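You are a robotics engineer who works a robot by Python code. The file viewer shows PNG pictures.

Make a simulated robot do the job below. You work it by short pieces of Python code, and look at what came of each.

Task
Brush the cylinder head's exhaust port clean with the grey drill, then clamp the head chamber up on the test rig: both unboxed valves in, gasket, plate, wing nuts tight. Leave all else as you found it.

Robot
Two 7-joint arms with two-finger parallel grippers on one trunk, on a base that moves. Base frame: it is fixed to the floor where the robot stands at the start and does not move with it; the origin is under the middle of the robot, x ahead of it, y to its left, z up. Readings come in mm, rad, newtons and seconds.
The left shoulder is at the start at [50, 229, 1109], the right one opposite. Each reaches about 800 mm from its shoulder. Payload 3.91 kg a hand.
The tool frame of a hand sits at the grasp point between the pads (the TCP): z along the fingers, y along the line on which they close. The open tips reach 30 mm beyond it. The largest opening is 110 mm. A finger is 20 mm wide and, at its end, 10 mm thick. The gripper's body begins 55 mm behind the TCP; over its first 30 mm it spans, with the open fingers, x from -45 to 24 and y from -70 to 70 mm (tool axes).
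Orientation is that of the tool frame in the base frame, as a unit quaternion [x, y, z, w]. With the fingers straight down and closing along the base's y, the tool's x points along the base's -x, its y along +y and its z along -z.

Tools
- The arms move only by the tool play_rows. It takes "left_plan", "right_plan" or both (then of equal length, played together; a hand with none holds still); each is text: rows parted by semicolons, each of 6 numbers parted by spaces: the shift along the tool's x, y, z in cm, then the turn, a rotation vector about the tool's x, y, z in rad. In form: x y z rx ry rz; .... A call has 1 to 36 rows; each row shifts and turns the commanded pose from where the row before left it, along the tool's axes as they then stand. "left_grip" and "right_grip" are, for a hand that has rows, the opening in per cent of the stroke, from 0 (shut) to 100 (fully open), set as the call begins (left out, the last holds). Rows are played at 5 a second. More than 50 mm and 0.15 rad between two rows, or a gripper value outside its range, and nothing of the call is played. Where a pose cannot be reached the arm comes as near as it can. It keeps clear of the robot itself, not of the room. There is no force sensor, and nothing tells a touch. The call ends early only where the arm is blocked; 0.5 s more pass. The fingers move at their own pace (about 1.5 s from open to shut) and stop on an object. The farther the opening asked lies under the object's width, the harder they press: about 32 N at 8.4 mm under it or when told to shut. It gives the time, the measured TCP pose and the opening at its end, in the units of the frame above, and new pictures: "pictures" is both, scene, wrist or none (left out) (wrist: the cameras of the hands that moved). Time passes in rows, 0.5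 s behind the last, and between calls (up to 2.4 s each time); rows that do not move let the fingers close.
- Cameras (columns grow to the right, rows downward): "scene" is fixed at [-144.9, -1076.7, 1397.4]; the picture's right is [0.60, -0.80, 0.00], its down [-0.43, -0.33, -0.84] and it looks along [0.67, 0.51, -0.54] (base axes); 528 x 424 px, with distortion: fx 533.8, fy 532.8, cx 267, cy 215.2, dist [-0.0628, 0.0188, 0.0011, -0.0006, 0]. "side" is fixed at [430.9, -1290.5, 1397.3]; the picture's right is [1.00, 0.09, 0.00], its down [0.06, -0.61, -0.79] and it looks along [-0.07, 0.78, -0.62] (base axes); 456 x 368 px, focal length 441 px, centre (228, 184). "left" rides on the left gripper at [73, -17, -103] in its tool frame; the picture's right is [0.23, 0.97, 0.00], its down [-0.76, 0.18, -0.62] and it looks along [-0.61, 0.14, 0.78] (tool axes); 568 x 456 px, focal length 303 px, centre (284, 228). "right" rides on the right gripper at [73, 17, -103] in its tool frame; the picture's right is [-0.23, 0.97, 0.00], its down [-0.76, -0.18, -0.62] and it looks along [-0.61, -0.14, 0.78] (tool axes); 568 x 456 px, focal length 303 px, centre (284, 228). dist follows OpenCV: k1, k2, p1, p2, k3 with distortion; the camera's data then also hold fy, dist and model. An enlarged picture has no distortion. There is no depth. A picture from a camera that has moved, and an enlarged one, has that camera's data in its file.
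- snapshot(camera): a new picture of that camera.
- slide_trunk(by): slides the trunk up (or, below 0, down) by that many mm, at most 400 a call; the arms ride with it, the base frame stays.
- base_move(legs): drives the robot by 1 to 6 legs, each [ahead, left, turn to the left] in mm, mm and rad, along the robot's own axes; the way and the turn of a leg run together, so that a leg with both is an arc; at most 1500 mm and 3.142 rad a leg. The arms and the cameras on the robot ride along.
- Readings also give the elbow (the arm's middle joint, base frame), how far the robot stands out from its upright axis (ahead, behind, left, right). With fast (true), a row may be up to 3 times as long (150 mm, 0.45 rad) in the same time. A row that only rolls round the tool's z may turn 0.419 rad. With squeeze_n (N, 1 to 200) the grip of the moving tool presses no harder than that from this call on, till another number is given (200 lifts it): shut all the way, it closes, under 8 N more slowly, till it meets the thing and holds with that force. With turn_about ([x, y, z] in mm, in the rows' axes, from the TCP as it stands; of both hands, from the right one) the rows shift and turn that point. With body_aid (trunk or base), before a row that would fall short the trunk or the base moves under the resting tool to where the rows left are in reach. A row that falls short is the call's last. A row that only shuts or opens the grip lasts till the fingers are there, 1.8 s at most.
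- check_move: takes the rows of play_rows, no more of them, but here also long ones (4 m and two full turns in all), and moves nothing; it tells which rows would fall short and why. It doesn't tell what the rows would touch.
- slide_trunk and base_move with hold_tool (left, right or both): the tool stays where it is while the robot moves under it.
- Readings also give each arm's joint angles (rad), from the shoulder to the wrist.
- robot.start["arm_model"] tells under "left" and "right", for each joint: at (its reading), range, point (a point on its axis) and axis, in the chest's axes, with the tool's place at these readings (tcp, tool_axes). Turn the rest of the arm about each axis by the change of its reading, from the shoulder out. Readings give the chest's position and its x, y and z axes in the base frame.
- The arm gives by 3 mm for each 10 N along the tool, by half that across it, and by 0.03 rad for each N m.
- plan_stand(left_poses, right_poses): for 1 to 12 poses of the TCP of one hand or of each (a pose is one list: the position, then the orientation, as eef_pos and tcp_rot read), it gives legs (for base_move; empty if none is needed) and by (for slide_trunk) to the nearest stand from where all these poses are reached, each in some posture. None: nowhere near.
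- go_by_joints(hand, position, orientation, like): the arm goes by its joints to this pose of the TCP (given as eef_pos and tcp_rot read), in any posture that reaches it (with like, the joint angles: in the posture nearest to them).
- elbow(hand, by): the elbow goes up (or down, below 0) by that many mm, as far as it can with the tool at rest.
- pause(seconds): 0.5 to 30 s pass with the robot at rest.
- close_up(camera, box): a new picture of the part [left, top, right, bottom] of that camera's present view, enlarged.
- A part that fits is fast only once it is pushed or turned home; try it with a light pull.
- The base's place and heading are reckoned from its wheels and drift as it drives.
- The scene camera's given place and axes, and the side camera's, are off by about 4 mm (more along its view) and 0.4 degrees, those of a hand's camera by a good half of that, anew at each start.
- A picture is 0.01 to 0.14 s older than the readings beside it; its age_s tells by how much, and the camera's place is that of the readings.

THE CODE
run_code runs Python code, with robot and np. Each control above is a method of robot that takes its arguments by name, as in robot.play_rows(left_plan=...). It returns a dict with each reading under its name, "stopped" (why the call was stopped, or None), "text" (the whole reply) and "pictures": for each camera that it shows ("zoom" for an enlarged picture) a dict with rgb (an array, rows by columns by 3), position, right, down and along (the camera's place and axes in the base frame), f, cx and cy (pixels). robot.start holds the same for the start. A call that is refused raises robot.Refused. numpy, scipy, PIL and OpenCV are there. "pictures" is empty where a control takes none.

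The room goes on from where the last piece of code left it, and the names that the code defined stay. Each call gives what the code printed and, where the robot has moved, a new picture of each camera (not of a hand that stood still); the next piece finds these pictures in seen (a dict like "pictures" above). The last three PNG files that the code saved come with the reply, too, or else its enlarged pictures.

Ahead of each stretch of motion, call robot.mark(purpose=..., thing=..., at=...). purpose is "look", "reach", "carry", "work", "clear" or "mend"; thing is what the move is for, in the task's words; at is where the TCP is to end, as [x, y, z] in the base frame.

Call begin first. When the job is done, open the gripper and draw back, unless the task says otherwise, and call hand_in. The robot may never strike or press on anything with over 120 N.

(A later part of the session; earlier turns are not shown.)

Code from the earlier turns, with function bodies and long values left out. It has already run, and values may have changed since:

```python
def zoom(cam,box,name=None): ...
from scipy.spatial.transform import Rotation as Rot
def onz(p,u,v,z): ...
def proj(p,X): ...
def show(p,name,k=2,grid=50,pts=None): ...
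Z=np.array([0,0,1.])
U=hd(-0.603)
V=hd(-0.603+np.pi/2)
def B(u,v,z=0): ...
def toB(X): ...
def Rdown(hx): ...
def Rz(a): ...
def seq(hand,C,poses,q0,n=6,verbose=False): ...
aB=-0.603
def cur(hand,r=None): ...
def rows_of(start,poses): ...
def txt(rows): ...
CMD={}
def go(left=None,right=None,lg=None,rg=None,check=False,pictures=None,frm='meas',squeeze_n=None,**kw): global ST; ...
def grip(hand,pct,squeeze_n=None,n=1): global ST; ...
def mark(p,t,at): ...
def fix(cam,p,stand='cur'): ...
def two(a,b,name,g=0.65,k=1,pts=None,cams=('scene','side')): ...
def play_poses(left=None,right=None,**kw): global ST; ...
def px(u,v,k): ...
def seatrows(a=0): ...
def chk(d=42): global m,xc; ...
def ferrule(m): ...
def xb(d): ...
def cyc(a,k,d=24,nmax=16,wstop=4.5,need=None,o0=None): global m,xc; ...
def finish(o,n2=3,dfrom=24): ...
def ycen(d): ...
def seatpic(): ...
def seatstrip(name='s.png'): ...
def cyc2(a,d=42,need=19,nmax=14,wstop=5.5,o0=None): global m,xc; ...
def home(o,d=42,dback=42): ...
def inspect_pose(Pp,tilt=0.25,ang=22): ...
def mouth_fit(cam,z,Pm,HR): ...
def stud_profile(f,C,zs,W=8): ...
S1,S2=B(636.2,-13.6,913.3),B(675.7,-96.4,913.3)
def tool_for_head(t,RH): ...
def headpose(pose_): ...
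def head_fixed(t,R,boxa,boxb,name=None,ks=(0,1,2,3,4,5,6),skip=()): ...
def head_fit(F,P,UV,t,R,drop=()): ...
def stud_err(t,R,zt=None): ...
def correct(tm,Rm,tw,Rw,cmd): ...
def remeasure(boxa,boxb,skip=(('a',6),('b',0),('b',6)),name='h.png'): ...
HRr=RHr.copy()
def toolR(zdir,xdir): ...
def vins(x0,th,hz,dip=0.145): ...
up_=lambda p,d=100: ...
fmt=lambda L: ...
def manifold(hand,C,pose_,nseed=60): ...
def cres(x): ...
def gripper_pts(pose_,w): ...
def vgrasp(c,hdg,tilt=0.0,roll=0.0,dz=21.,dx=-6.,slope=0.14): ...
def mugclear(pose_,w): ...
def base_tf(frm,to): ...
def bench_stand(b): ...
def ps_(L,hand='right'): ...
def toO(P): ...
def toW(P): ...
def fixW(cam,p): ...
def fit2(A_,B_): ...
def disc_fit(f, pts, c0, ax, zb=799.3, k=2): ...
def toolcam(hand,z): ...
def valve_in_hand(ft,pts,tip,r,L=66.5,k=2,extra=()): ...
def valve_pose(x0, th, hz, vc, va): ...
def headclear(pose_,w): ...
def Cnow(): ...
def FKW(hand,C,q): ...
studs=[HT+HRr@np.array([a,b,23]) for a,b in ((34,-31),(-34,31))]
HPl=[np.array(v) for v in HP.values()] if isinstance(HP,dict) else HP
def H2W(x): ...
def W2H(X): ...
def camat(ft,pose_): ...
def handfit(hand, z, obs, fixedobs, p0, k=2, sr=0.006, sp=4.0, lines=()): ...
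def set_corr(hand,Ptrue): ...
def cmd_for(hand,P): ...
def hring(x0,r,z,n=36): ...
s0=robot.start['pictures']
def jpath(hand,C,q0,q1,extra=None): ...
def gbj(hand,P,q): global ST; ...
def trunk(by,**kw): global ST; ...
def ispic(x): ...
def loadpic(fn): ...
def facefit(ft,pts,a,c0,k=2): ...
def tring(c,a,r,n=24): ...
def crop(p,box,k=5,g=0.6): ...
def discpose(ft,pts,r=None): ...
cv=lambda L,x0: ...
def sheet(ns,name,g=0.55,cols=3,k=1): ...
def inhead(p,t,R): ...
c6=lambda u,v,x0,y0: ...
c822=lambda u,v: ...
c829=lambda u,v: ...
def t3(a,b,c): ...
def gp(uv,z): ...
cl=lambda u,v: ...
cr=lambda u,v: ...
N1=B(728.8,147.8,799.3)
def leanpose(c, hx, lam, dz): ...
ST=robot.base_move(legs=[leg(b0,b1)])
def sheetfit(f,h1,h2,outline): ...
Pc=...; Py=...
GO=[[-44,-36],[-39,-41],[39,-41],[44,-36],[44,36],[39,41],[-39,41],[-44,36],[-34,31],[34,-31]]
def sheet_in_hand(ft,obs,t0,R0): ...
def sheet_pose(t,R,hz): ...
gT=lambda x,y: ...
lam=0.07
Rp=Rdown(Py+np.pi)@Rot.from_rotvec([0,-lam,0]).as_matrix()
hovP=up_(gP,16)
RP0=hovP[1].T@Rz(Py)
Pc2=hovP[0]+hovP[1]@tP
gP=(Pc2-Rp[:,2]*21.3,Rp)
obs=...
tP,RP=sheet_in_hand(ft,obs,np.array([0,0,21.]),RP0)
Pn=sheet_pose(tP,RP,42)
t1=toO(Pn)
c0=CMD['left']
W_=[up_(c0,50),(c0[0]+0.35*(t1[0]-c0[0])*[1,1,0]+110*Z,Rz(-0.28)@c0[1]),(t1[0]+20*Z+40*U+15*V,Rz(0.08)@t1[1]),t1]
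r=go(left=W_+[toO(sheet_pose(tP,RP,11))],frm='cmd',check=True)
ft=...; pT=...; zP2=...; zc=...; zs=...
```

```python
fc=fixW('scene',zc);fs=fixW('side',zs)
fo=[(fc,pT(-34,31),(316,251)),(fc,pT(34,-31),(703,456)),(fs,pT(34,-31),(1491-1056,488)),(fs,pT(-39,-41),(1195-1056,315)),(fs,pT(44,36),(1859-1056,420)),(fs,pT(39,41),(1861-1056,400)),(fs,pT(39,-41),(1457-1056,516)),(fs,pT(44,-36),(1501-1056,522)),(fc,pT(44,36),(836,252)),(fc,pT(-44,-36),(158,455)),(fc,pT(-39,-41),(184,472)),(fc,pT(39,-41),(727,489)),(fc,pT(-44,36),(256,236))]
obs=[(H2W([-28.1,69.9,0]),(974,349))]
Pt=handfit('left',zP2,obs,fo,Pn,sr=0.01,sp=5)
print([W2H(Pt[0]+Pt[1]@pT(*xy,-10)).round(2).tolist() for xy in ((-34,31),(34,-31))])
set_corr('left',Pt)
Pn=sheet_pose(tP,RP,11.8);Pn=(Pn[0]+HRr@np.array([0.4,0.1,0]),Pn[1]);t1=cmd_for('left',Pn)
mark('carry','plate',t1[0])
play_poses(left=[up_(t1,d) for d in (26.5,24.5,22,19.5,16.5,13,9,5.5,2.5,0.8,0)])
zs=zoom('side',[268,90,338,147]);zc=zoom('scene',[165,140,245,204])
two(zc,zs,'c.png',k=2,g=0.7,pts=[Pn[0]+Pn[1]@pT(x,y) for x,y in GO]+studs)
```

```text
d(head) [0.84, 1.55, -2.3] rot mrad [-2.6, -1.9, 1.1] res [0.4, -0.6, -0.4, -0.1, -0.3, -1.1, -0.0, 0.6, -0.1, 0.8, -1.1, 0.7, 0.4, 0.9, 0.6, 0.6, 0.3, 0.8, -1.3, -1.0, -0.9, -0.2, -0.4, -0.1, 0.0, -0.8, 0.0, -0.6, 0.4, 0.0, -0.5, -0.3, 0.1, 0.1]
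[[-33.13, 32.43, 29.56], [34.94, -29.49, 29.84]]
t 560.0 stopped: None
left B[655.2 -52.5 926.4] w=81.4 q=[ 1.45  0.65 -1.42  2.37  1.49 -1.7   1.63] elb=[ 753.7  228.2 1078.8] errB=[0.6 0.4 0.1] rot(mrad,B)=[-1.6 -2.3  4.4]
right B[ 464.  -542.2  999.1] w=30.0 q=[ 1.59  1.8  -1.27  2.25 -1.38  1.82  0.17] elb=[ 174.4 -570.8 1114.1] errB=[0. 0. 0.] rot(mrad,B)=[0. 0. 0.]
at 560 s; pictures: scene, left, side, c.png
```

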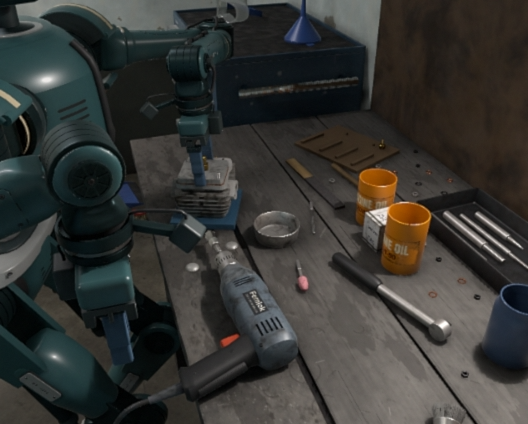

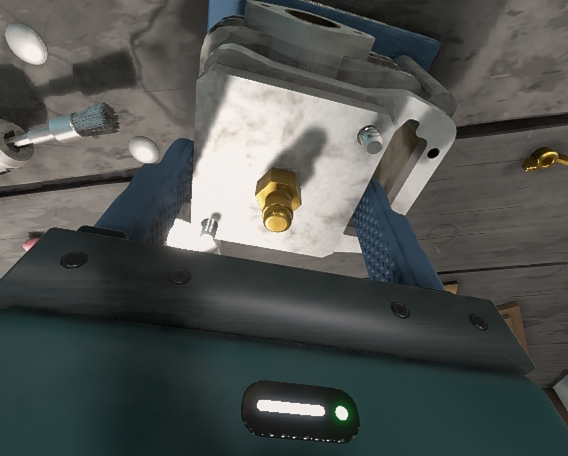

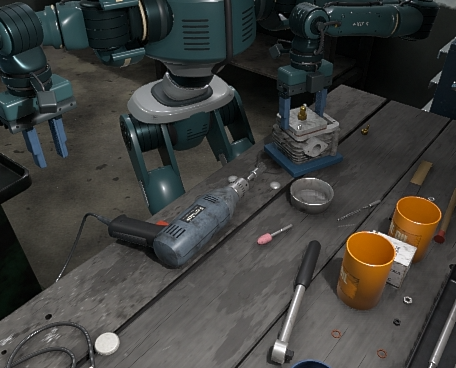

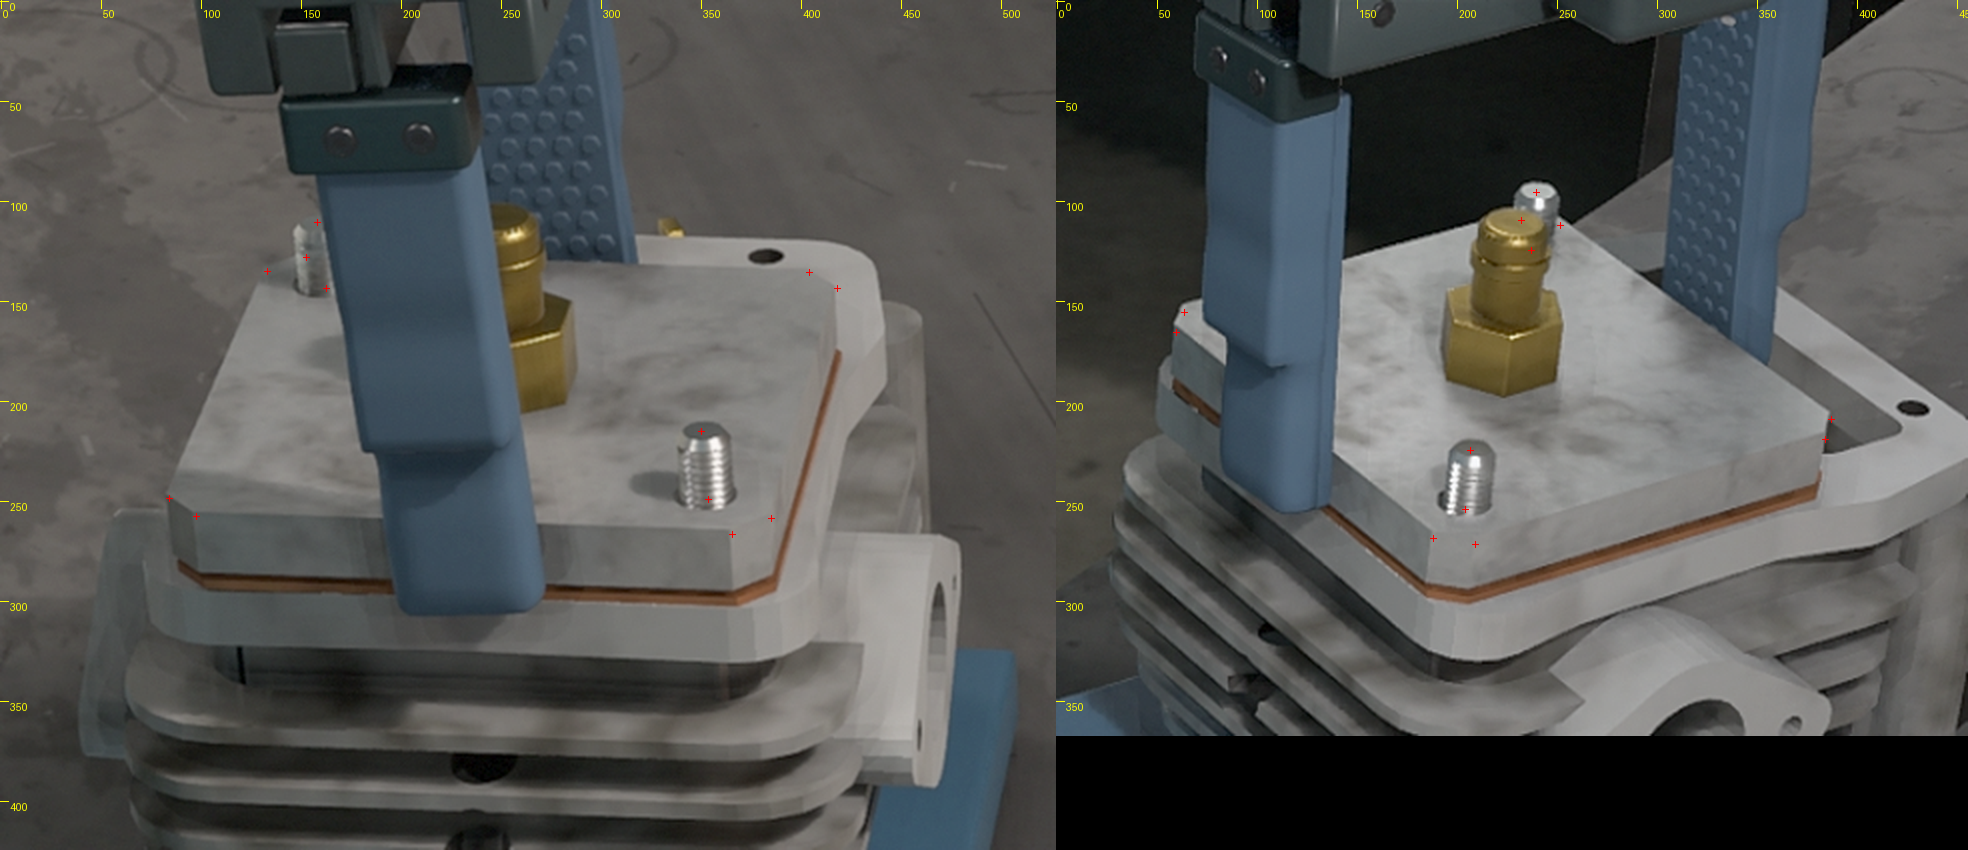

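```python
def chk(hand,poses):
    r=robot.check_move(**{hand+'_plan':txt(rows_of(CMD[hand],poses))});print(r['text']);return r
c0=CMD['left']
N1o=toO((N1,np.eye(3)))[0]
for S in (S2,S1):
    s=toO((np.array([S[0],S[1],934.]),np.eye(3)))[0]
    P=[up_(c0,50),(B(720,120,975),Rdown(aB+3.9)),(N1o+130*Z,Rdown(aB+4.717)),(N1o+32*Z,Rdown(aB+4.717)),(N1o+140*Z,Rdown(aB+4.717)),(s+30*Z,Rdown(aB+5.5))]+[(s,Rdown(aB+h)) for h in (5.5,6.3,6.8,7.1,6.3,5.5,4.7,4.0,3.5,3.0,2.5,2.0,1.6)]
    chk('left',P)
    C=(np.array(ST['chest position']),Rz(ST['robot x, y, heading'][2]))
    print(fmt(seq('left',C,P,ST['left_joint angles'],verbose=S is S2)))
```

```text
left hand would fall short: row 6, 7, 8, 9, 10, 11, 12, 13, 14 (row 6: joint 7 at its end (1 is at the shoulder); short by 216.0 mm and 0.663 rad; another posture of the arm reaches the last pose; with body_aid the robot looks for a place from which the rows are in reach)
left [ 1.55  0.63 -1.31  2.35  1.66 -1.76  1.64] err 0.0 elbow [ 757.   223.3 1107. ]
left [ 1.5   1.35 -1.27  2.36  1.73 -1.75  2.09] err 0.0 elbow [ 630.4  401.3 1108.5]
left [ 1.4   1.47 -1.35  2.34  1.59 -1.62  2.76] err 0.0 elbow [ 598.3  420.2 1104. ]
left [ 1.21  1.43 -1.53  2.3   1.32 -1.37  2.77] err 0.0 elbow [ 605.   415.9 1086.6]
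left [ 1.43  1.47 -1.33  2.34  1.62 -1.65  2.76] err 0.0 elbow [ 599.   419.9 1105.4]
left [ 2.59  0.14 -2.55  2.04  2.84 -0.78  2.98] err 89.7 elbow [ 634.9  121.6 1361.8]
left [ 2.5   0.13 -2.55  2.03  2.84 -0.73  2.98] err 93.9 elbow [ 654.2  110.5 1345.8]
left [ 1.96  0.81 -2.55  2.33  2.84  0.17  2.98] err 203.2 elbow [ 723.7  286.6 1177.7]
left [ 1.63  1.   -2.47  2.49  2.84  0.72  2.98] err 223.3 elbow [ 704.5  331.1 1104. ]
left [-0.1  -0.38 -0.56  2.41  2.53  1.99  1.21] err 225.2 elbow [409.2  27.3 824.2]
left [-0.1  -0.38 -0.56  2.41  2.53  1.99  0.41] err 110.0 elbow [409.2  27.3 824.2]
left [-0.1  -0.38 -0.56  2.41  2.53  1.99 -0.39] err 110.0 elbow [409.2  27.3 824.2]
left [-0.1  -0.38 -0.56  2.41  2.53  1.99 -1.19] err 110.0 elbow [409.2  27.3 824.2]
left [-0.1  -0.38 -0.56  2.41  2.53  1.99 -1.89] err 110.0 elbow [409.2  27.3 824.2]
left [-0.1  -0.38 -0.56  2.41  2.53  1.99 -2.39] err 110.0 elbow [409.2  27.3 824.2]
left [-0.1  -0.38 -0.56  2.41  2.53  1.99 -2.89] err 110.0 elbow [409.2  27.3 824.2]
left [-0.   -0.19 -0.59  2.4   2.84  1.99 -2.98] err 125.3 elbow [451.1  72.9 805.8]
left [ 0.11  0.08 -0.89  2.46  2.84  1.99 -2.98] err 153.4 elbow [503.2 138.9 801.1]
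left [ 0.28  0.28 -1.18  2.49  2.84  1.99 -2.98] err 181.2 elbow [564.2 180.  819.1]
0/0.17 0/0.16 0/0.17 0/0.22 0/0.17 90/0.02 94/0.02 203/0.02 223/0.02 225/0.02 110/0.02 110/0.02 110/0.02 110/0.02 110/0.02 110/0.02 125/0.02 153/0.02 181/0.02
left hand would fall short: row 6, 7, 8, 9, 10, 11, 12, 13, 14 (row 6: joint 7 at its end (1 is at the shoulder); short by 158.0 mm and 0.663 rad; another posture of the arm reaches the last pose; with body_aid the robot looks for a place from which the rows are in reach)
0/0.17 0/0.16 0/0.17 0/0.22 0/0.17 107/0.02 114/0.02 212/0.02 216/0.02 227/0.02 221/0.02 212/0.02 212/0.02 212/0.02 212/0.02 212/0.02 212/0.02 212/0.02 212/0.02
at 560 s; pictures: scene, side
```

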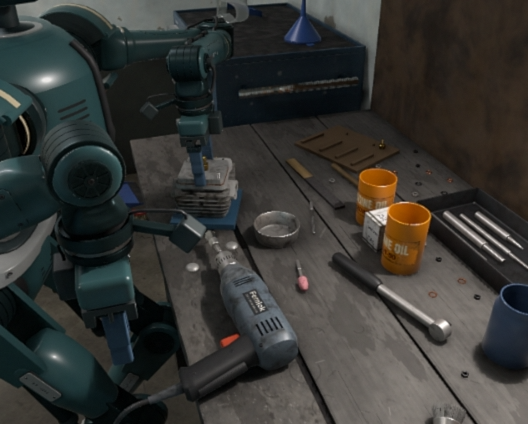

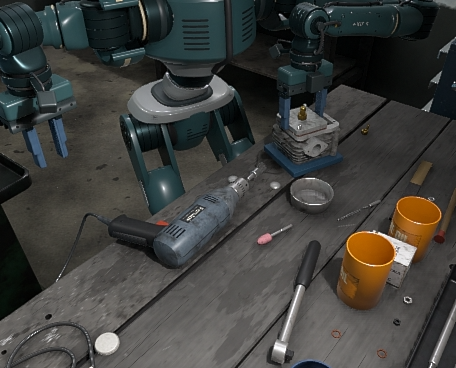

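```python
for S in (S2,S1):
    s=toO((np.array([S[0],S[1],934.]),np.eye(3)))[0]
    P=[up_(c0,50),(B(720,120,975),Rdown(aB+4.3)),(N1o+130*Z,Rdown(aB+4.717)),(N1o+32*Z,Rdown(aB+4.717)),(N1o+160*Z,Rdown(aB+4.717)),(s+30*Z,Rdown(aB+3.9))]+[(s,Rdown(aB+h)) for h in (3.9,3.3,2.8,2.3,1.5,0.5,-0.5,-1.2,-1.6)]
    chk('left',P)
    print(fmt(seq('left',C,P,ST['left_joint angles'],verbose=True)))
```

```text
every row is in reach
left [ 1.55  0.63 -1.31  2.35  1.66 -1.76  1.64] err 0.0 elbow [ 757.   223.3 1107. ]
left [ 1.52  1.35 -1.28  2.36  1.73 -1.75  2.49] err 0.0 elbow [ 630.2  401.5 1109.4]
left [ 1.42  1.47 -1.37  2.34  1.6  -1.62  2.76] err 0.0 elbow [ 598.3  420.3 1104.4]
left [ 1.22  1.43 -1.54  2.3   1.32 -1.37  2.77] err 0.0 elbow [ 605.1  415.9 1087.1]
left [ 1.48  1.46 -1.31  2.33  1.68 -1.7   2.76] err 0.0 elbow [ 601.   418.9 1108.5]
left [ 1.54  0.52 -1.38  2.14  1.65 -1.73  2.69] err 0.0 elbow [ 763.9  189.8 1104.7]
left [ 1.49  0.53 -1.43  2.15  1.57 -1.69  2.69] err 0.0 elbow [ 763.   192.2 1088.7]
left [ 1.49  0.53 -1.44  2.15  1.57 -1.69  2.09] err 0.0 elbow [ 763.   192.2 1088.9]
left [ 1.49  0.53 -1.44  2.15  1.57 -1.69  1.59] err 0.0 elbow [ 763.   192.2 1089.1]
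left [ 1.49  0.53 -1.44  2.15  1.57 -1.69  1.09] err 0.0 elbow [ 763.   192.3 1089.3]
left [ 1.49  0.53 -1.44  2.15  1.57 -1.69  0.29] err 0.0 elbow [ 763.   192.3 1089.5]
left [ 1.49  0.53 -1.44  2.15  1.57 -1.69 -0.71] err 0.0 elbow [ 763.   192.3 1089.8]
left [ 1.5   0.53 -1.44  2.15  1.57 -1.68 -1.71] err 0.0 elbow [ 763.   192.3 1090. ]
left [ 1.5   0.53 -1.44  2.15  1.57 -1.68 -2.41] err 0.0 elbow [ 763.   192.3 1090.2]
left [ 1.5   0.53 -1.44  2.15  1.57 -1.68 -2.81] err 0.0 elbow [ 763.   192.3 1090.2]
0/0.17 0/0.16 0/0.17 0/0.22 0/0.18 0/0.28 0/0.31 0/0.32 0/0.32 0/0.32 0/0.32 0/0.32 0/0.32 0/0.32 0/0.19
every row is in reach
left [ 1.55  0.63 -1.31  2.35  1.66 -1.76  1.64] err 0.0 elbow [ 757.   223.3 1107. ]
left [ 1.52  1.35 -1.28  2.36  1.73 -1.75  2.49] err 0.0 elbow [ 630.2  401.5 1109.4]
left [ 1.42  1.47 -1.37  2.34  1.6  -1.62  2.76] err 0.0 elbow [ 598.3  420.3 1104.4]
left [ 1.22  1.43 -1.54  2.3   1.32 -1.37  2.77] err 0.0 elbow [ 605.1  415.9 1087.1]
left [ 1.48  1.46 -1.31  2.33  1.68 -1.7   2.76] err 0.0 elbow [ 601.   418.9 1108.5]
left [ 1.54  0.78 -1.34  2.46  1.72 -1.72  2.76] err 0.0 elbow [ 742.   266.8 1105.6]
left [ 1.47  0.79 -1.4   2.47  1.6  -1.69  2.75] err 0.0 elbow [ 740.2  269.4 1088.5]
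left [ 1.47  0.79 -1.4   2.47  1.6  -1.69  2.15] err 0.0 elbow [ 740.1  269.2 1087.3]
left [ 1.46  0.78 -1.39  2.47  1.6  -1.69  1.65] err 0.0 elbow [ 740.1  269.1 1086.3]
left [ 1.46  0.78 -1.39  2.47  1.6  -1.7   1.15] err 0.0 elbow [ 740.1  269.  1085.3]
left [ 1.45  0.78 -1.38  2.47  1.6  -1.7   0.35] err 0.0 elbow [ 740.1  268.8 1083.8]
left [ 1.44  0.78 -1.37  2.47  1.6  -1.71 -0.65] err 0.0 elbow [ 740.   268.6 1082.1]
left [ 1.43  0.78 -1.36  2.47  1.6  -1.71 -1.65] err 0.0 elbow [ 740.   268.3 1080.5]
left [ 1.43  0.78 -1.36  2.47  1.59 -1.72 -2.35] err 0.0 elbow [ 739.9  268.2 1079.4]
left [ 1.43  0.78 -1.36  2.47  1.59 -1.72 -2.75] err 0.0 elbow [ 739.9  268.1 1078.8]
0/0.17 0/0.16 0/0.17 0/0.22 0/0.18 0/0.06 0/0.04 0/0.04 0/0.04 0/0.04 0/0.04 0/0.04 0/0.04 0/0.04 0/0.04
at 560 s; pictures: scene, side
```

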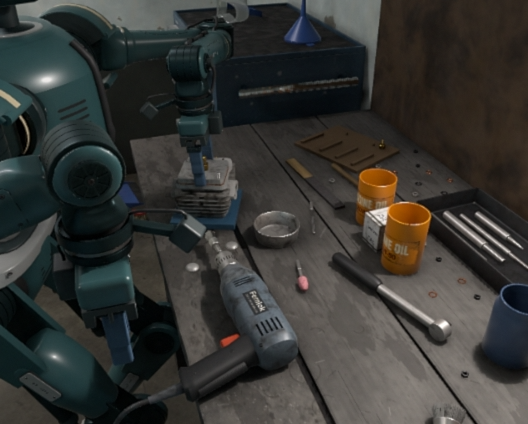

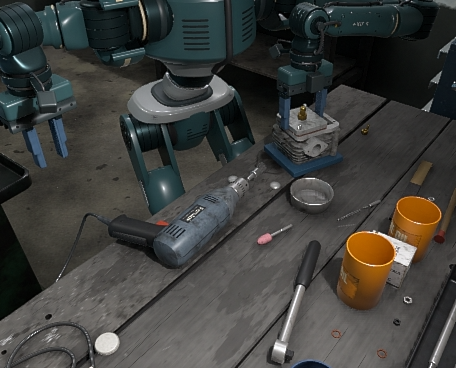

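```python
mark('clear','plate',up_(c0,55)[0])
play_poses(left=[c0,c0,up_(c0,12),up_(c0,34),up_(c0,55)],left_grip=86)
Rn=Rdown(aB+4.717);hovN=(N1o+55*Z,Rn)
mark('reach','wing nut',N1o+32*Z)
go(left=[(B(722,135,975),Rdown(aB+4.4)),(N1o+105*Z,Rn),hovN],lg=25,frm='cmd',vmax=42,wmax=0.145,blend=40)
zn=zoom('left',[225,115,335,215]);ft=toolcam('left',zn);ft['rgb']=(255*(zn['rgb']/255.)**0.7).astype(np.uint8)
def nutpts(c,R):
    return [c+R@np.array(p,float) for p in [[0,0,9]]+[[6.75*np.cos(t),6.75*np.sin(t),9] for t in np.linspace(0,2*np.pi,12,endpoint=False)]+[[s*x,y,17.7] for s in (-1,1) for x in (13,19) for y in (-1.5,1.5)]]
show(camat(ft,hovN),'a.png',k=2,pts=nutpts(N1o,Rz(aB+1.575)))
zs=zoom('side',[268,90,338,147]);zc=zoom('scene',[165,140,245,204])
two(zc,zs,'c.png',k=2,g=0.7,pts=[H2W([x,y,11.5]) for x,y in GO]+studs)
```

```text
t 561.9 stopped: None
left B[655.3 -52.6 980.7] w=94.8 q=[ 1.57  0.64 -1.32  2.34  1.68 -1.76  1.64] elb=[ 757.   226.6 1112.7] errB=[ 0.7  0.3 -0.6] rot(mrad,B)=[-1.6 -2.3  4.4]
right B[ 464.1 -542.3  999.2] w=30.0 q=[ 1.61  1.8  -1.29  2.25 -1.38  1.82  0.17] elb=[ 174.4 -570.8 1114.1] errB=[ 0.1 -0.2  0.1] rot(mrad,B)=[0. 0. 0.]
rows 16 t 565.6 stopped: None chest z 1109.7
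left B[730.5 150.6 852.5] w=27.5 q=[ 1.21  1.45 -1.45  2.31  1.38 -1.43  2.76] elb=[ 601.1  416.5 1093.4] errB=[ 0.4  0.1 -1.8] rot(mrad,B)=[ 2.8  5.3 -0.4]
at 566 s; pictures: scene, left, side, a.png, c.png
```

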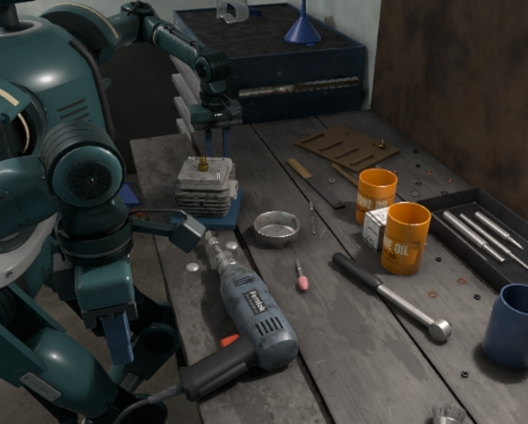

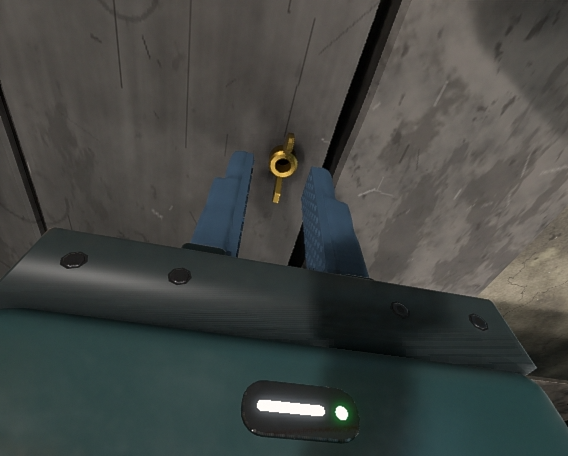

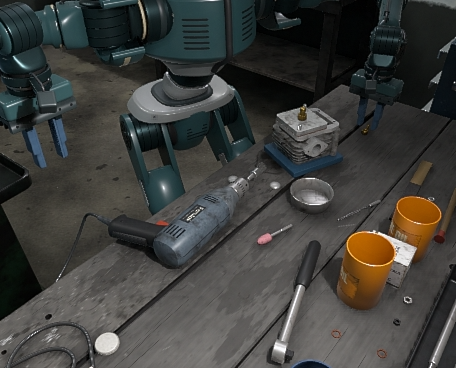

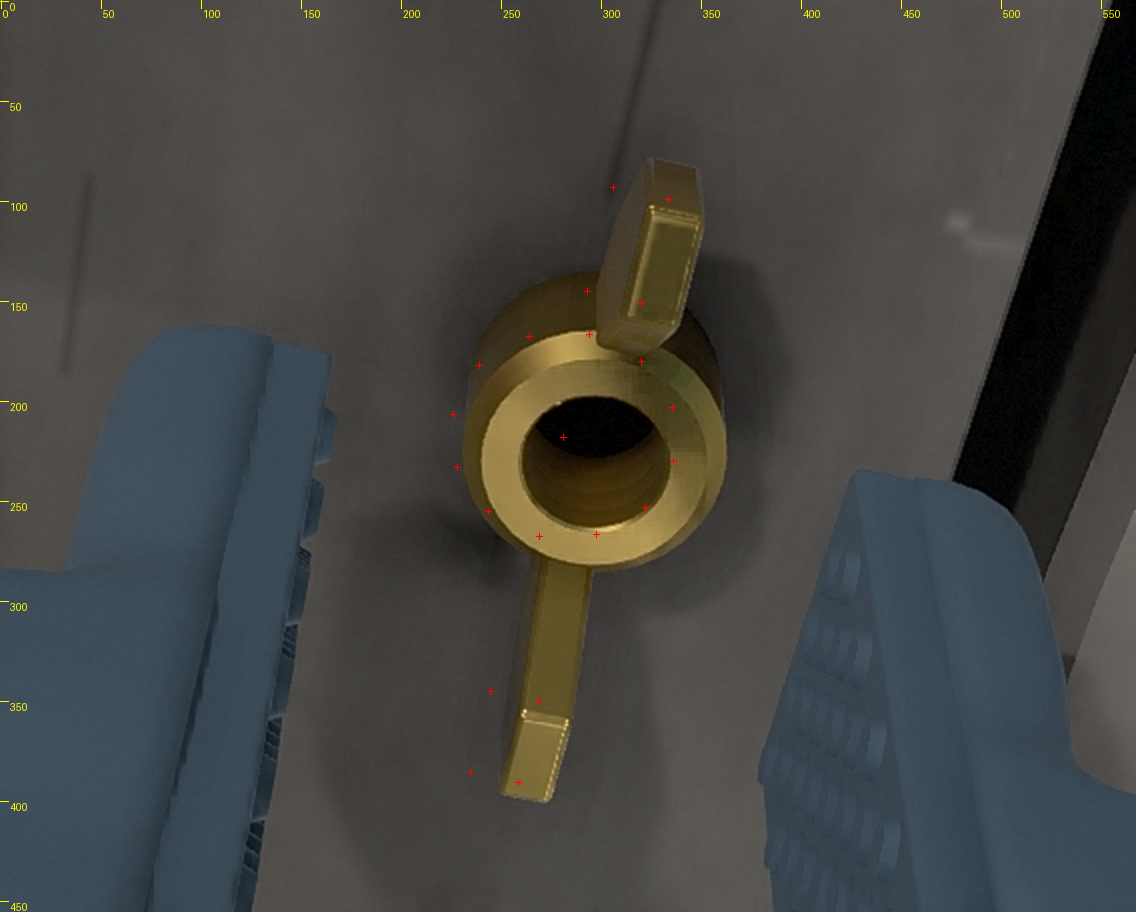

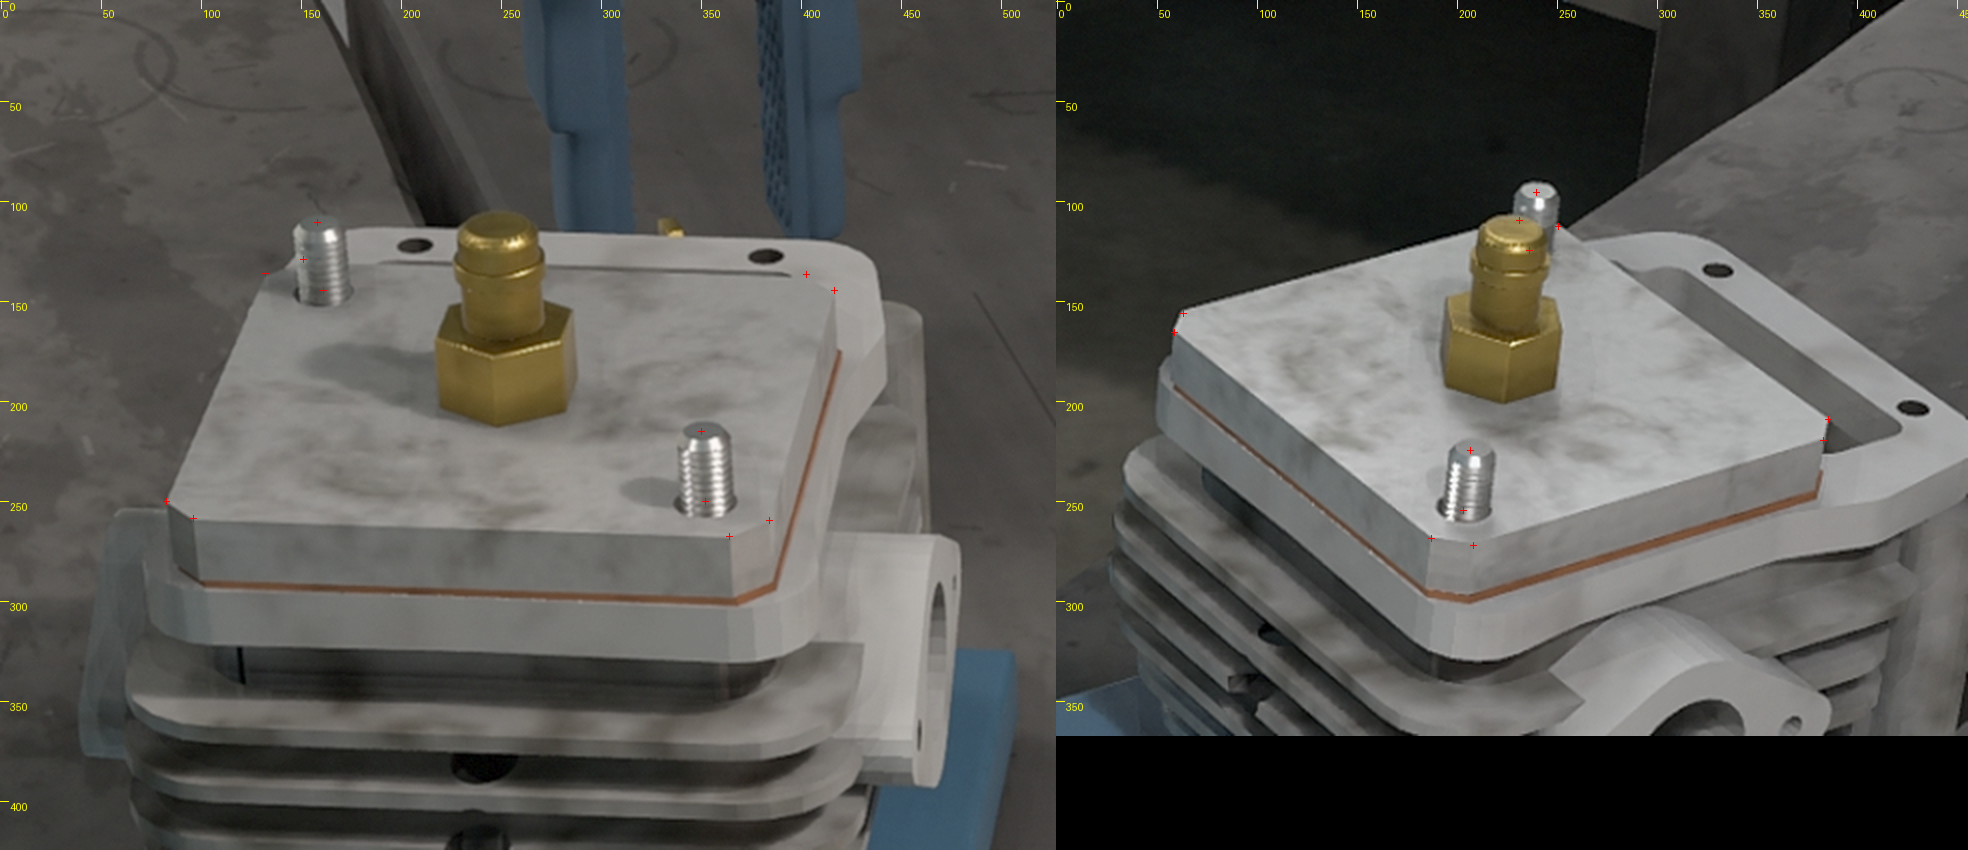

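```python
pc=cur('left');fN=camat(ft,pc)
for zb in (797.5,799.3,801):
    e=onz(fN,*px(592,271,2),zb);o=pc[1][:,0]
    print('base z',zb,'centre from base edge',toB(e-7.9*(fN['position']-e)*[1,1,0]/np.linalg.norm((fN['position']-e)[:2])))
for zz in (806,808,810):
    a,b=onz(fN,*px(482,458,2),zz),onz(fN,*px(708,466,2),zz);c_,d_=onz(fN,*px(596,360,2),zz),onz(fN,*px(596,565,2),zz)
    print(zz,toB((c_+d_)/2),'dia %.2f'%np.linalg.norm(a-b),'bore %.2f'%np.linalg.norm(onz(fN,*px(521,460,2),zz)-onz(fN,*px(671,464,2),zz)))
for zz in (815,817,819):
    W_=[onz(fN,*px(*uv,2),zz) for uv in ((677,210),(651,326),(546,715),(525,797))];print(zz,toB(sum(W_)/4),'outer %.1f inner %.1f'%(np.linalg.norm(W_[0]-W_[3]),np.linalg.norm(W_[1]-W_[2])),'heading %.3f'%np.arctan2((W_[3]-W_[0])@V,(W_[3]-W_[0])@U))
```

```text
base z 797.5 centre from base edge [728.3 151.7 797.5]
base z 799.3 centre from base edge [728.4 150.9 799.3]
base z 801 centre from base edge [728.6 150.2 801. ]
806 [727.9 152.4 806. ] dia 13.66 bore 9.07
808 [728.1 151.4 808. ] dia 13.48 bore 8.95
810 [728.4 150.4 810. ] dia 13.30 bore 8.83
815 [728.1 151.7 815. ] outer 38.7 inner 25.8 heading 1.576
817 [728.3 150.7 817. ] outer 38.1 inner 25.5 heading 1.576
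819 [728.6 149.6 819. ] outer 37.6 inner 25.1 heading 1.576
at 566 s; pictures: none, as the robot has not moved
```

```python
gN=(B(728.0,150.7,832.4),Rn)
go(left=[up_(gN,10),gN],frm='cmd',vmax=10,blend=4)
grip('left',0,squeeze_n=200)
zn=zoom('left',[225,135,335,235]);ft=toolcam('left',zn);ft['rgb']=(255*(zn['rgb']/255.)**0.7).astype(np.uint8)
RN0=np.diag([1.,-1,-1])
show(ft,'a.png',k=2,pts=nutpts(np.array([0,0,32.]),RN0))
```

```text
rows 4 t 566.8 stopped: None chest z 1109.7
left B[727.7 151.7 833.2] w=27.5 q=[ 1.16  1.44 -1.48  2.3   1.32 -1.38  2.77] elb=[ 604.9  417.2 1087.6] errB=[-0.3  1.   0.8] rot(mrad,B)=[ 4.6  4.4 -3.1]
stopped: None
left B[727.8 151.8 833.1] w=14.5 q=[ 1.16  1.44 -1.48  2.3   1.32 -1.38  2.77] elb=[ 600.7  414.6 1084.9] errB=[-0.2  1.1  0.7] rot(mrad,B)=[ 4.6  4.4 -3.1]
at 568 s; pictures: scene, left, side, a.png
```

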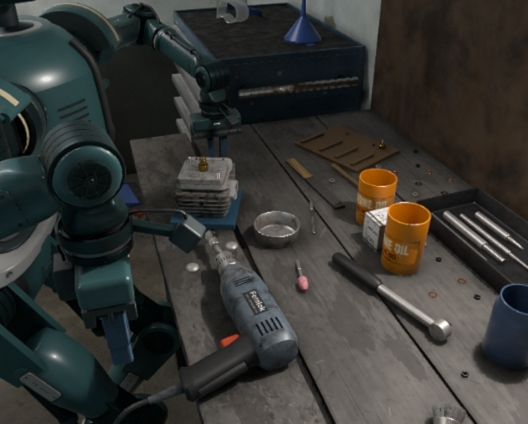

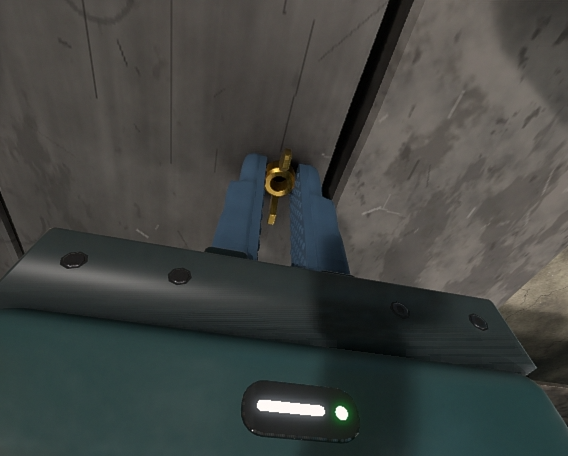

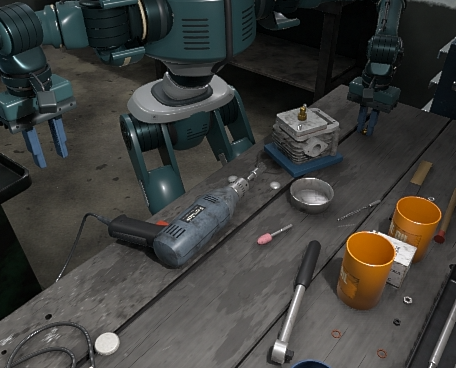

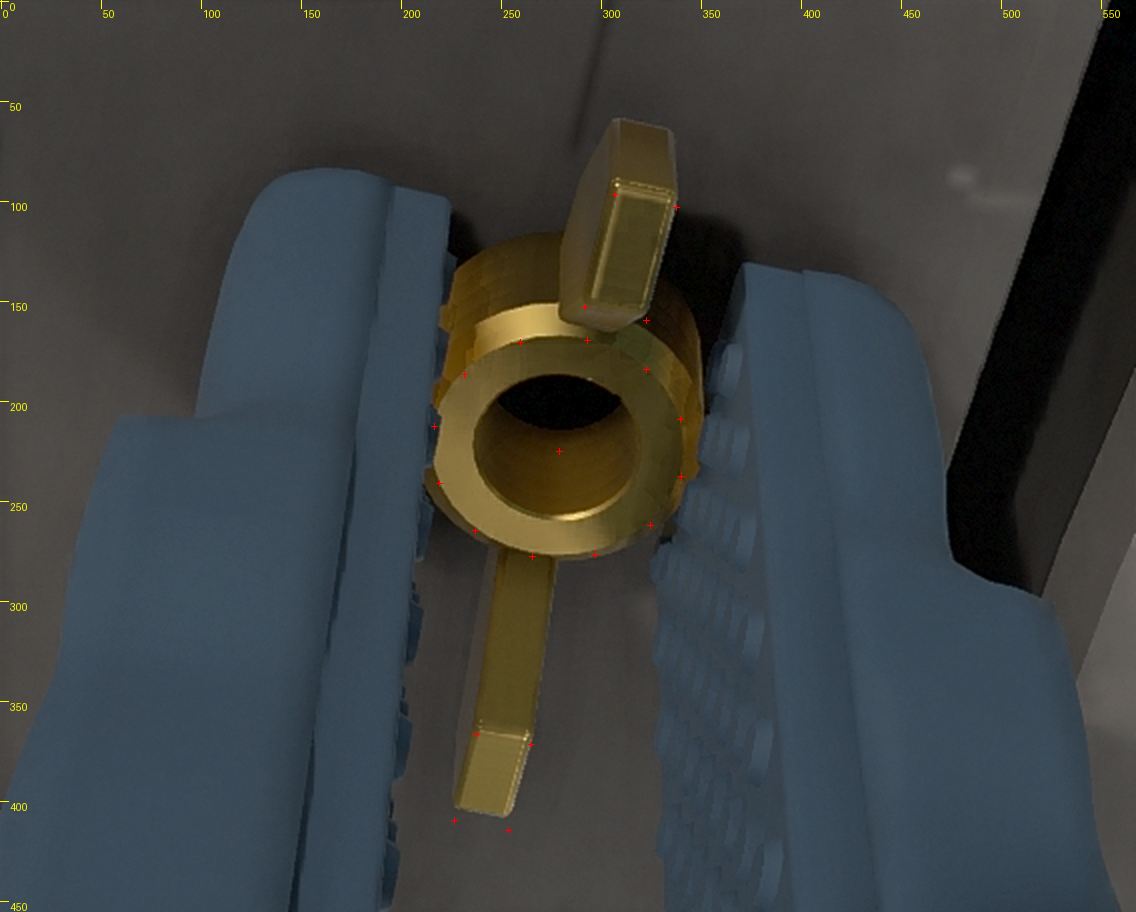

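```python
nc=np.array([0.2,0,32.8])
ST2=H2W([34.3,-30.7,23.2]);ST1=H2W([-33.8,30.9,23.2])
def nut_pose(S,h,dz): R=Rdown(aB+h);return S+dz*Z-R@nc,R
Pn=nut_pose(ST2,3.95,5);t1=toO(Pn);t1=(t1[0]+1.0*Z,t1[1]);c0=CMD['left']
mark('carry','wing nut',t1[0])
go(left=[up_(c0,70),(c0[0]+150*Z-40*V,Rdown(aB+4.55)),(t1[0]+35*Z+25*V,Rdown(aB+4.02)),(t1[0]+12*Z,t1[1]),t1],frm='cmd',vmax=38,blend=25)
def nutlook(Pn,S):
    global zn,zs,zc,ft
    zn=zoom('left',[225,115,335,235]);ft=toolcam('left',zn);ft['rgb']=(255*(zn['rgb']/255.)**0.8).astype(np.uint8)
    show(camat(ft,Pn),'a.png',k=2,pts=nutpts(Pn[0]+Pn[1]@nc,Pn[1]@RN0)+[S,S-11.7*Z])
    out=[]
    for cam,w,h in (('scene',22,17.67),('side',20,16.14)):
        u,v=proj(fix(cam,s0[cam]),S+4*Z);out.append(zoom(cam,[int(round(u-w)),int(round(v-h)),int(round(u+w)),int(round(v+h))]))
    zc,zs=out
    two(zc,zs,'c.png',k=2,g=0.7,pts=nutpts(Pn[0]+Pn[1]@nc,Pn[1]@RN0)[13:]+[S,Pn[0]+Pn[1]@nc,Pn[0]+Pn[1]@nc+9*Z])
nutlook(Pn,ST2)
```

```text
rows 12 t 570.4 stopped: None chest z 1110.0
left B[677.  -91.2 948.7] w=14.5 q=[ 1.52  0.54 -1.42  2.15  1.61 -1.7   2.74] elb=[ 764.9  193.1 1102.2] errB=[-0.3  2.2 -3.6] rot(mrad,B)=[7.4 3.7 0.9]
at 570 s; pictures: scene, left, side, a.png, c.png
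```

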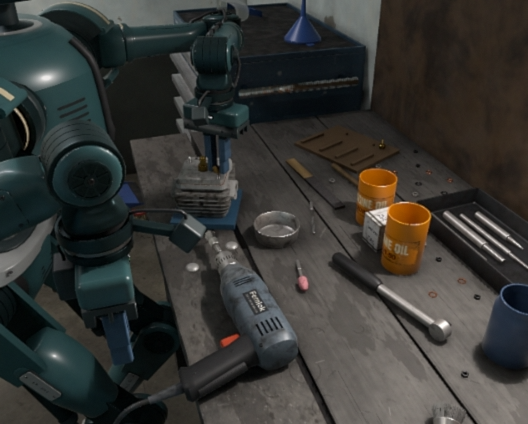

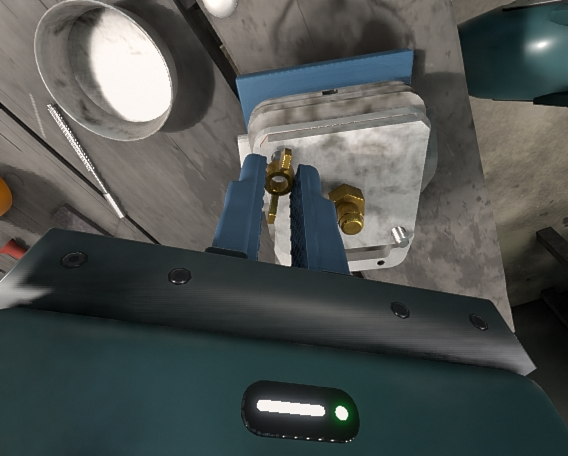

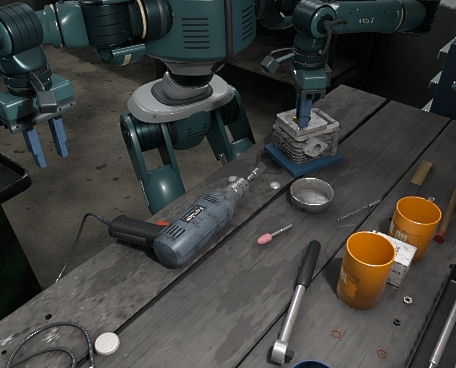

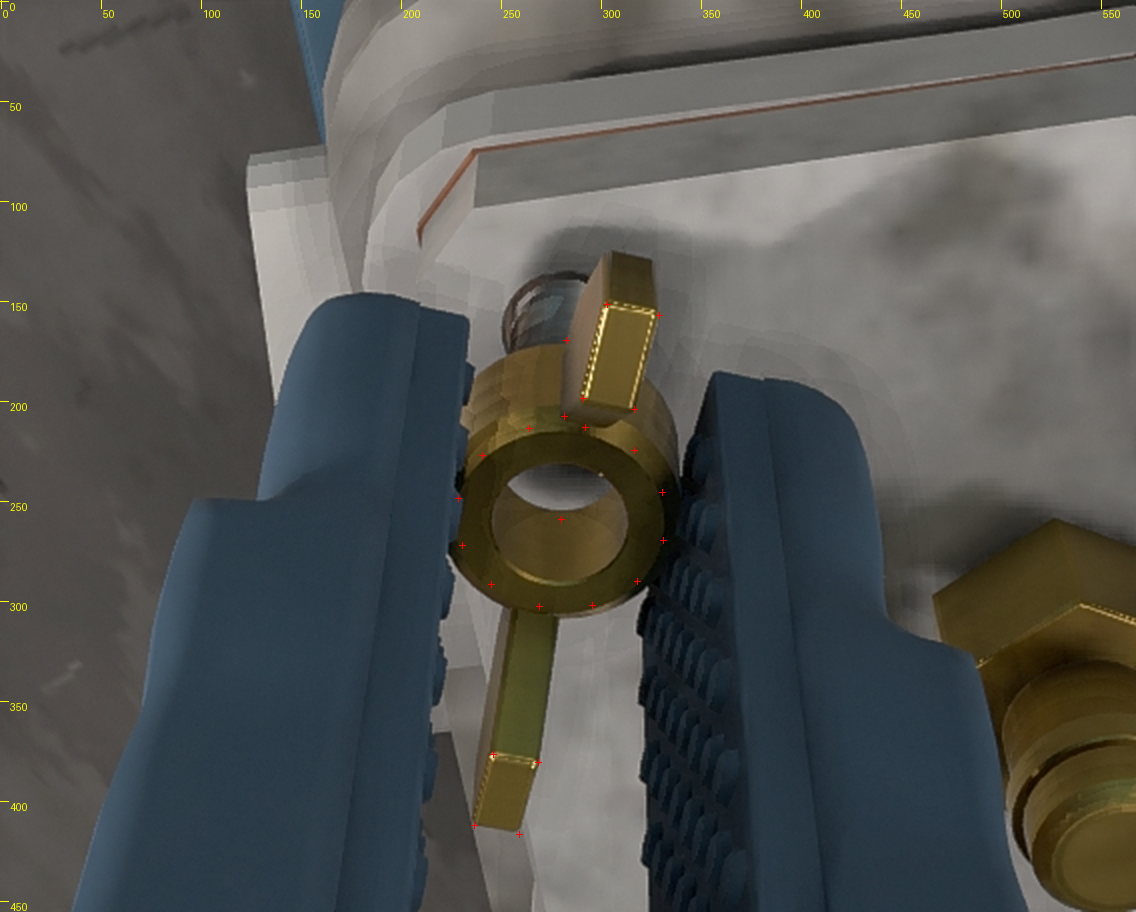

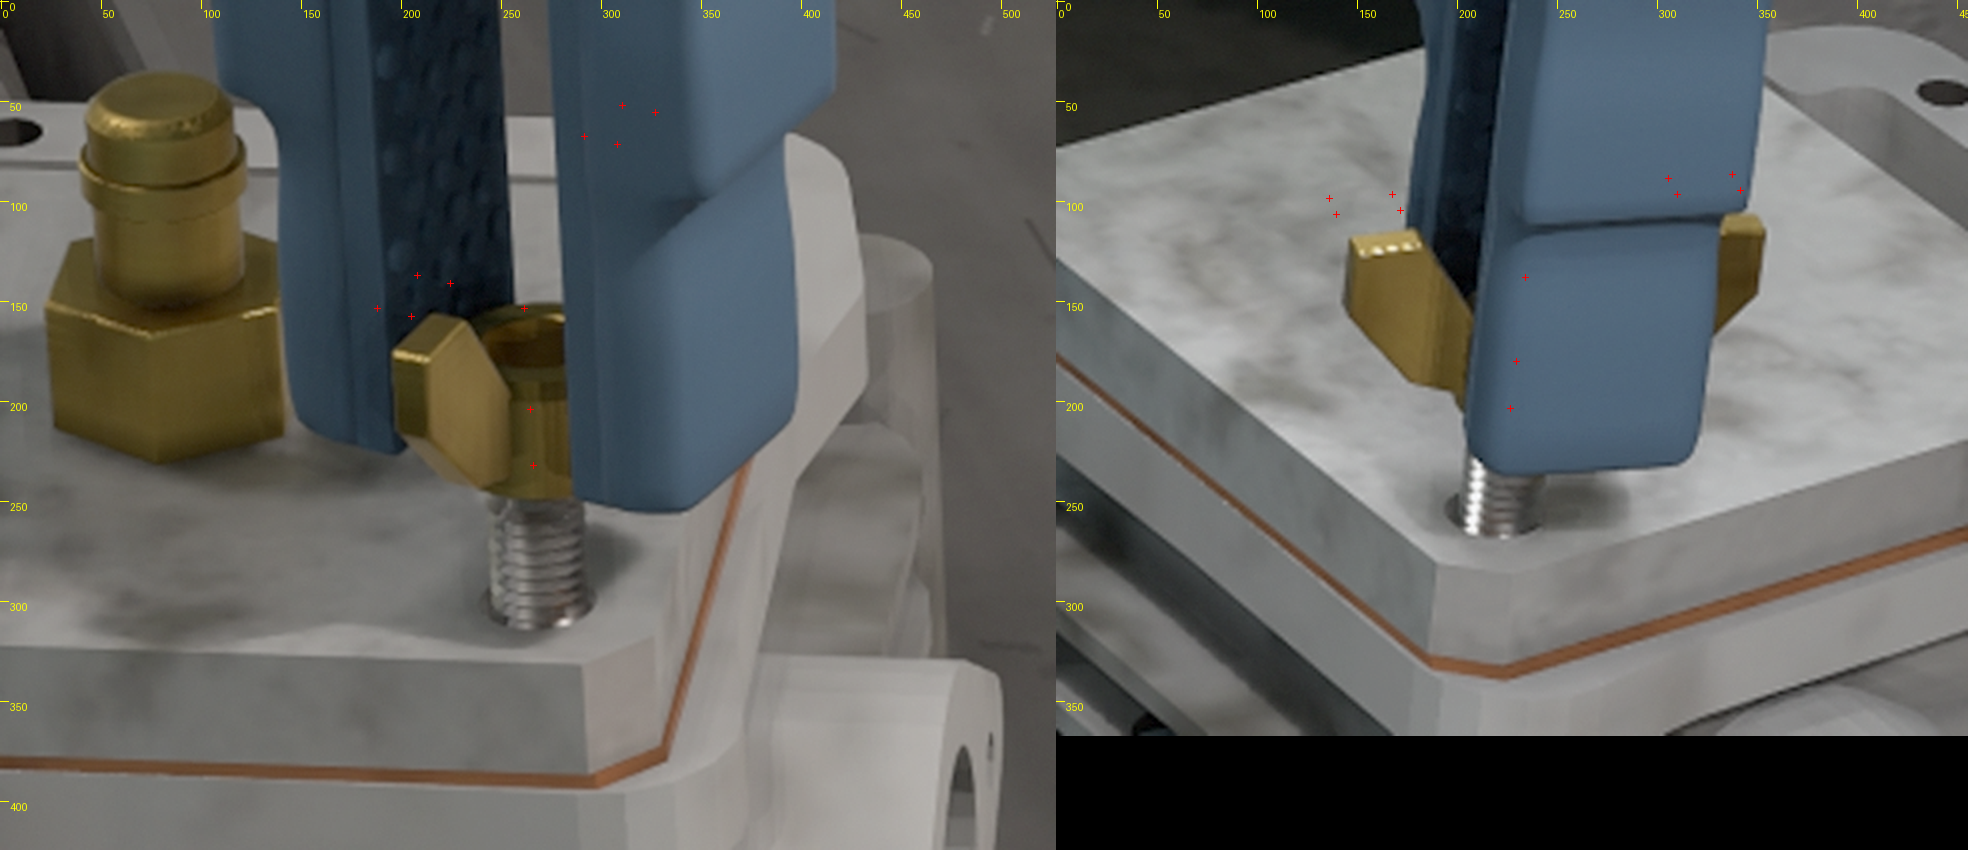

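```python
fc=fixW('scene',zc);fs=fixW('side',zs)
nT=lambda x,y,z:nc+RN0@np.array([x,y,z])
def assoc(f,P,uvs,off=0):
    cand=[nT(s*x,y,17.7) for s in (-1,1) for x in (13,19) for y in (-1.5,1.5)]
    return [(i,(proj(f,P[0]+P[1]@c)*2+.5+[off,0]).round().tolist()) for i,c in enumerate(cand)],cand
a_,cand=assoc(fc,Pn,None);print(a_);print(assoc(fs,Pn,None,1056)[0])
```

```text
[(0, [584.0, 136.0]), (1, [617.0, 144.0]), (2, [622.0, 105.0]), (3, [655.0, 112.0]), (4, [417.0, 275.0]), (5, [450.0, 283.0]), (6, [377.0, 308.0]), (7, [411.0, 316.0])]
[(0, [1668.0, 178.0]), (1, [1677.0, 194.0]), (2, [1732.0, 174.0]), (3, [1740.0, 190.0]), (4, [1392.0, 194.0]), (5, [1400.0, 210.0]), (6, [1329.0, 198.0]), (7, [1336.0, 214.0])]
at 570 s; pictures: none, as the robot has not moved
```

```python
fo=[(fc,cand[6],(393,349)),(fc,cand[7],(428,358)),(fc,cand[4],(432,312)),(fc,cand[5],(467,319)),(fs,cand[6],(1350-1056,237)),(fs,cand[7],(1357-1056,256)),(fs,cand[4],(1413-1056,230)),(fs,cand[5],(1421-1056,248)),(fs,cand[2],(1757-1056,213)),(fs,cand[3],(1765-1056,231))]
obs=[(H2W([39.3,-41,11.5]),(473,208)),(H2W([44.3,-36,11.5]),(423,262))]
Pt=handfit('left',zn,obs,fo,Pn,sr=0.008,sp=6)
print('nut base - stud top (bench)',toB(Pt[0]+Pt[1]@nc-ST2),'true tcp',toB(Pt[0]),'read',toB(cur('left')[0]),'tilt',toB(Pt[1][:,2]*1000))
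```

```text
d(head) [0.48, 2.58, -4.47] rot mrad [9.2, -10.1, -0.7] res [0.7, -2.4, -1.5, 4.4, 0.3, -0.7, -0.1, -1.0, 0.3, 0.1, -0.0, 0.2, 0.7, 0.4, 0.8, -0.4, 0.9, 1.1, 0.7, 0.6, -0.6, -0.6, -0.5, -1.2, 0.4, 0.2, -0.7, -0.4, -1.7, -0.1]
nut base - stud top (bench) [1.8 2.4 0.5] true tcp [677.5 -93.9 946.8] read [677.  -91.2 948.7] tilt [  12.9    4.7 -999.9]
at 570 s; pictures: none, as the robot has not moved
```

```python
Pt=handfit('left',zn,obs[:1],fo,Pn,sr=0.006,sp=6)
d=Pt[0]+Pt[1]@nc-ST2;print(toB(d),toB(Pt[1][:,2]*1000))
c0=CMD['left'];t1=(c0[0]-d*[1,1,0]*0.85,c0[1])
play_poses(left=[t1,t1])
Pn=nut_pose(ST2,3.95,0.5);nutlook(Pn,ST2)
```

```text
d(head) [0.65, 2.49, -4.55] rot mrad [0.9, -0.5, -1.9] res [-0.1, -0.4, 0.2, -0.8, -0.2, -1.0, 0.3, 0.1, -0.1, 0.3, 0.2, 0.2, 0.3, -0.6, 0.4, 1.1, 0.2, 0.6, -1.1, 0.3, -1.1, -0.2, 0.4, 0.1, -0.8, 0.0, -0.2, -0.3]
[1.6 2.1 0.5] [    0.8     0.6 -1000. ]
t 571.0 stopped: None
left B[677.1 -93.3 950. ] w=14.5 q=[ 1.53  0.53 -1.42  2.15  1.61 -1.7   2.74] elb=[ 766.5  190.6 1100.8] errB=[ 1.1  1.9 -2.3] rot(mrad,B)=[7.4 3.7 2.9]
right B[ 464.  -542.3  999. ] w=30.0 q=[ 1.68  1.8  -1.36  2.25 -1.39  1.83  0.17] elb=[ 173.9 -571.  1108.5] errB=[-0.  -0.1 -0.1] rot(mrad,B)=[0. 0. 0.]
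at 571 s; pictures: scene, side, a.png, c.png
```

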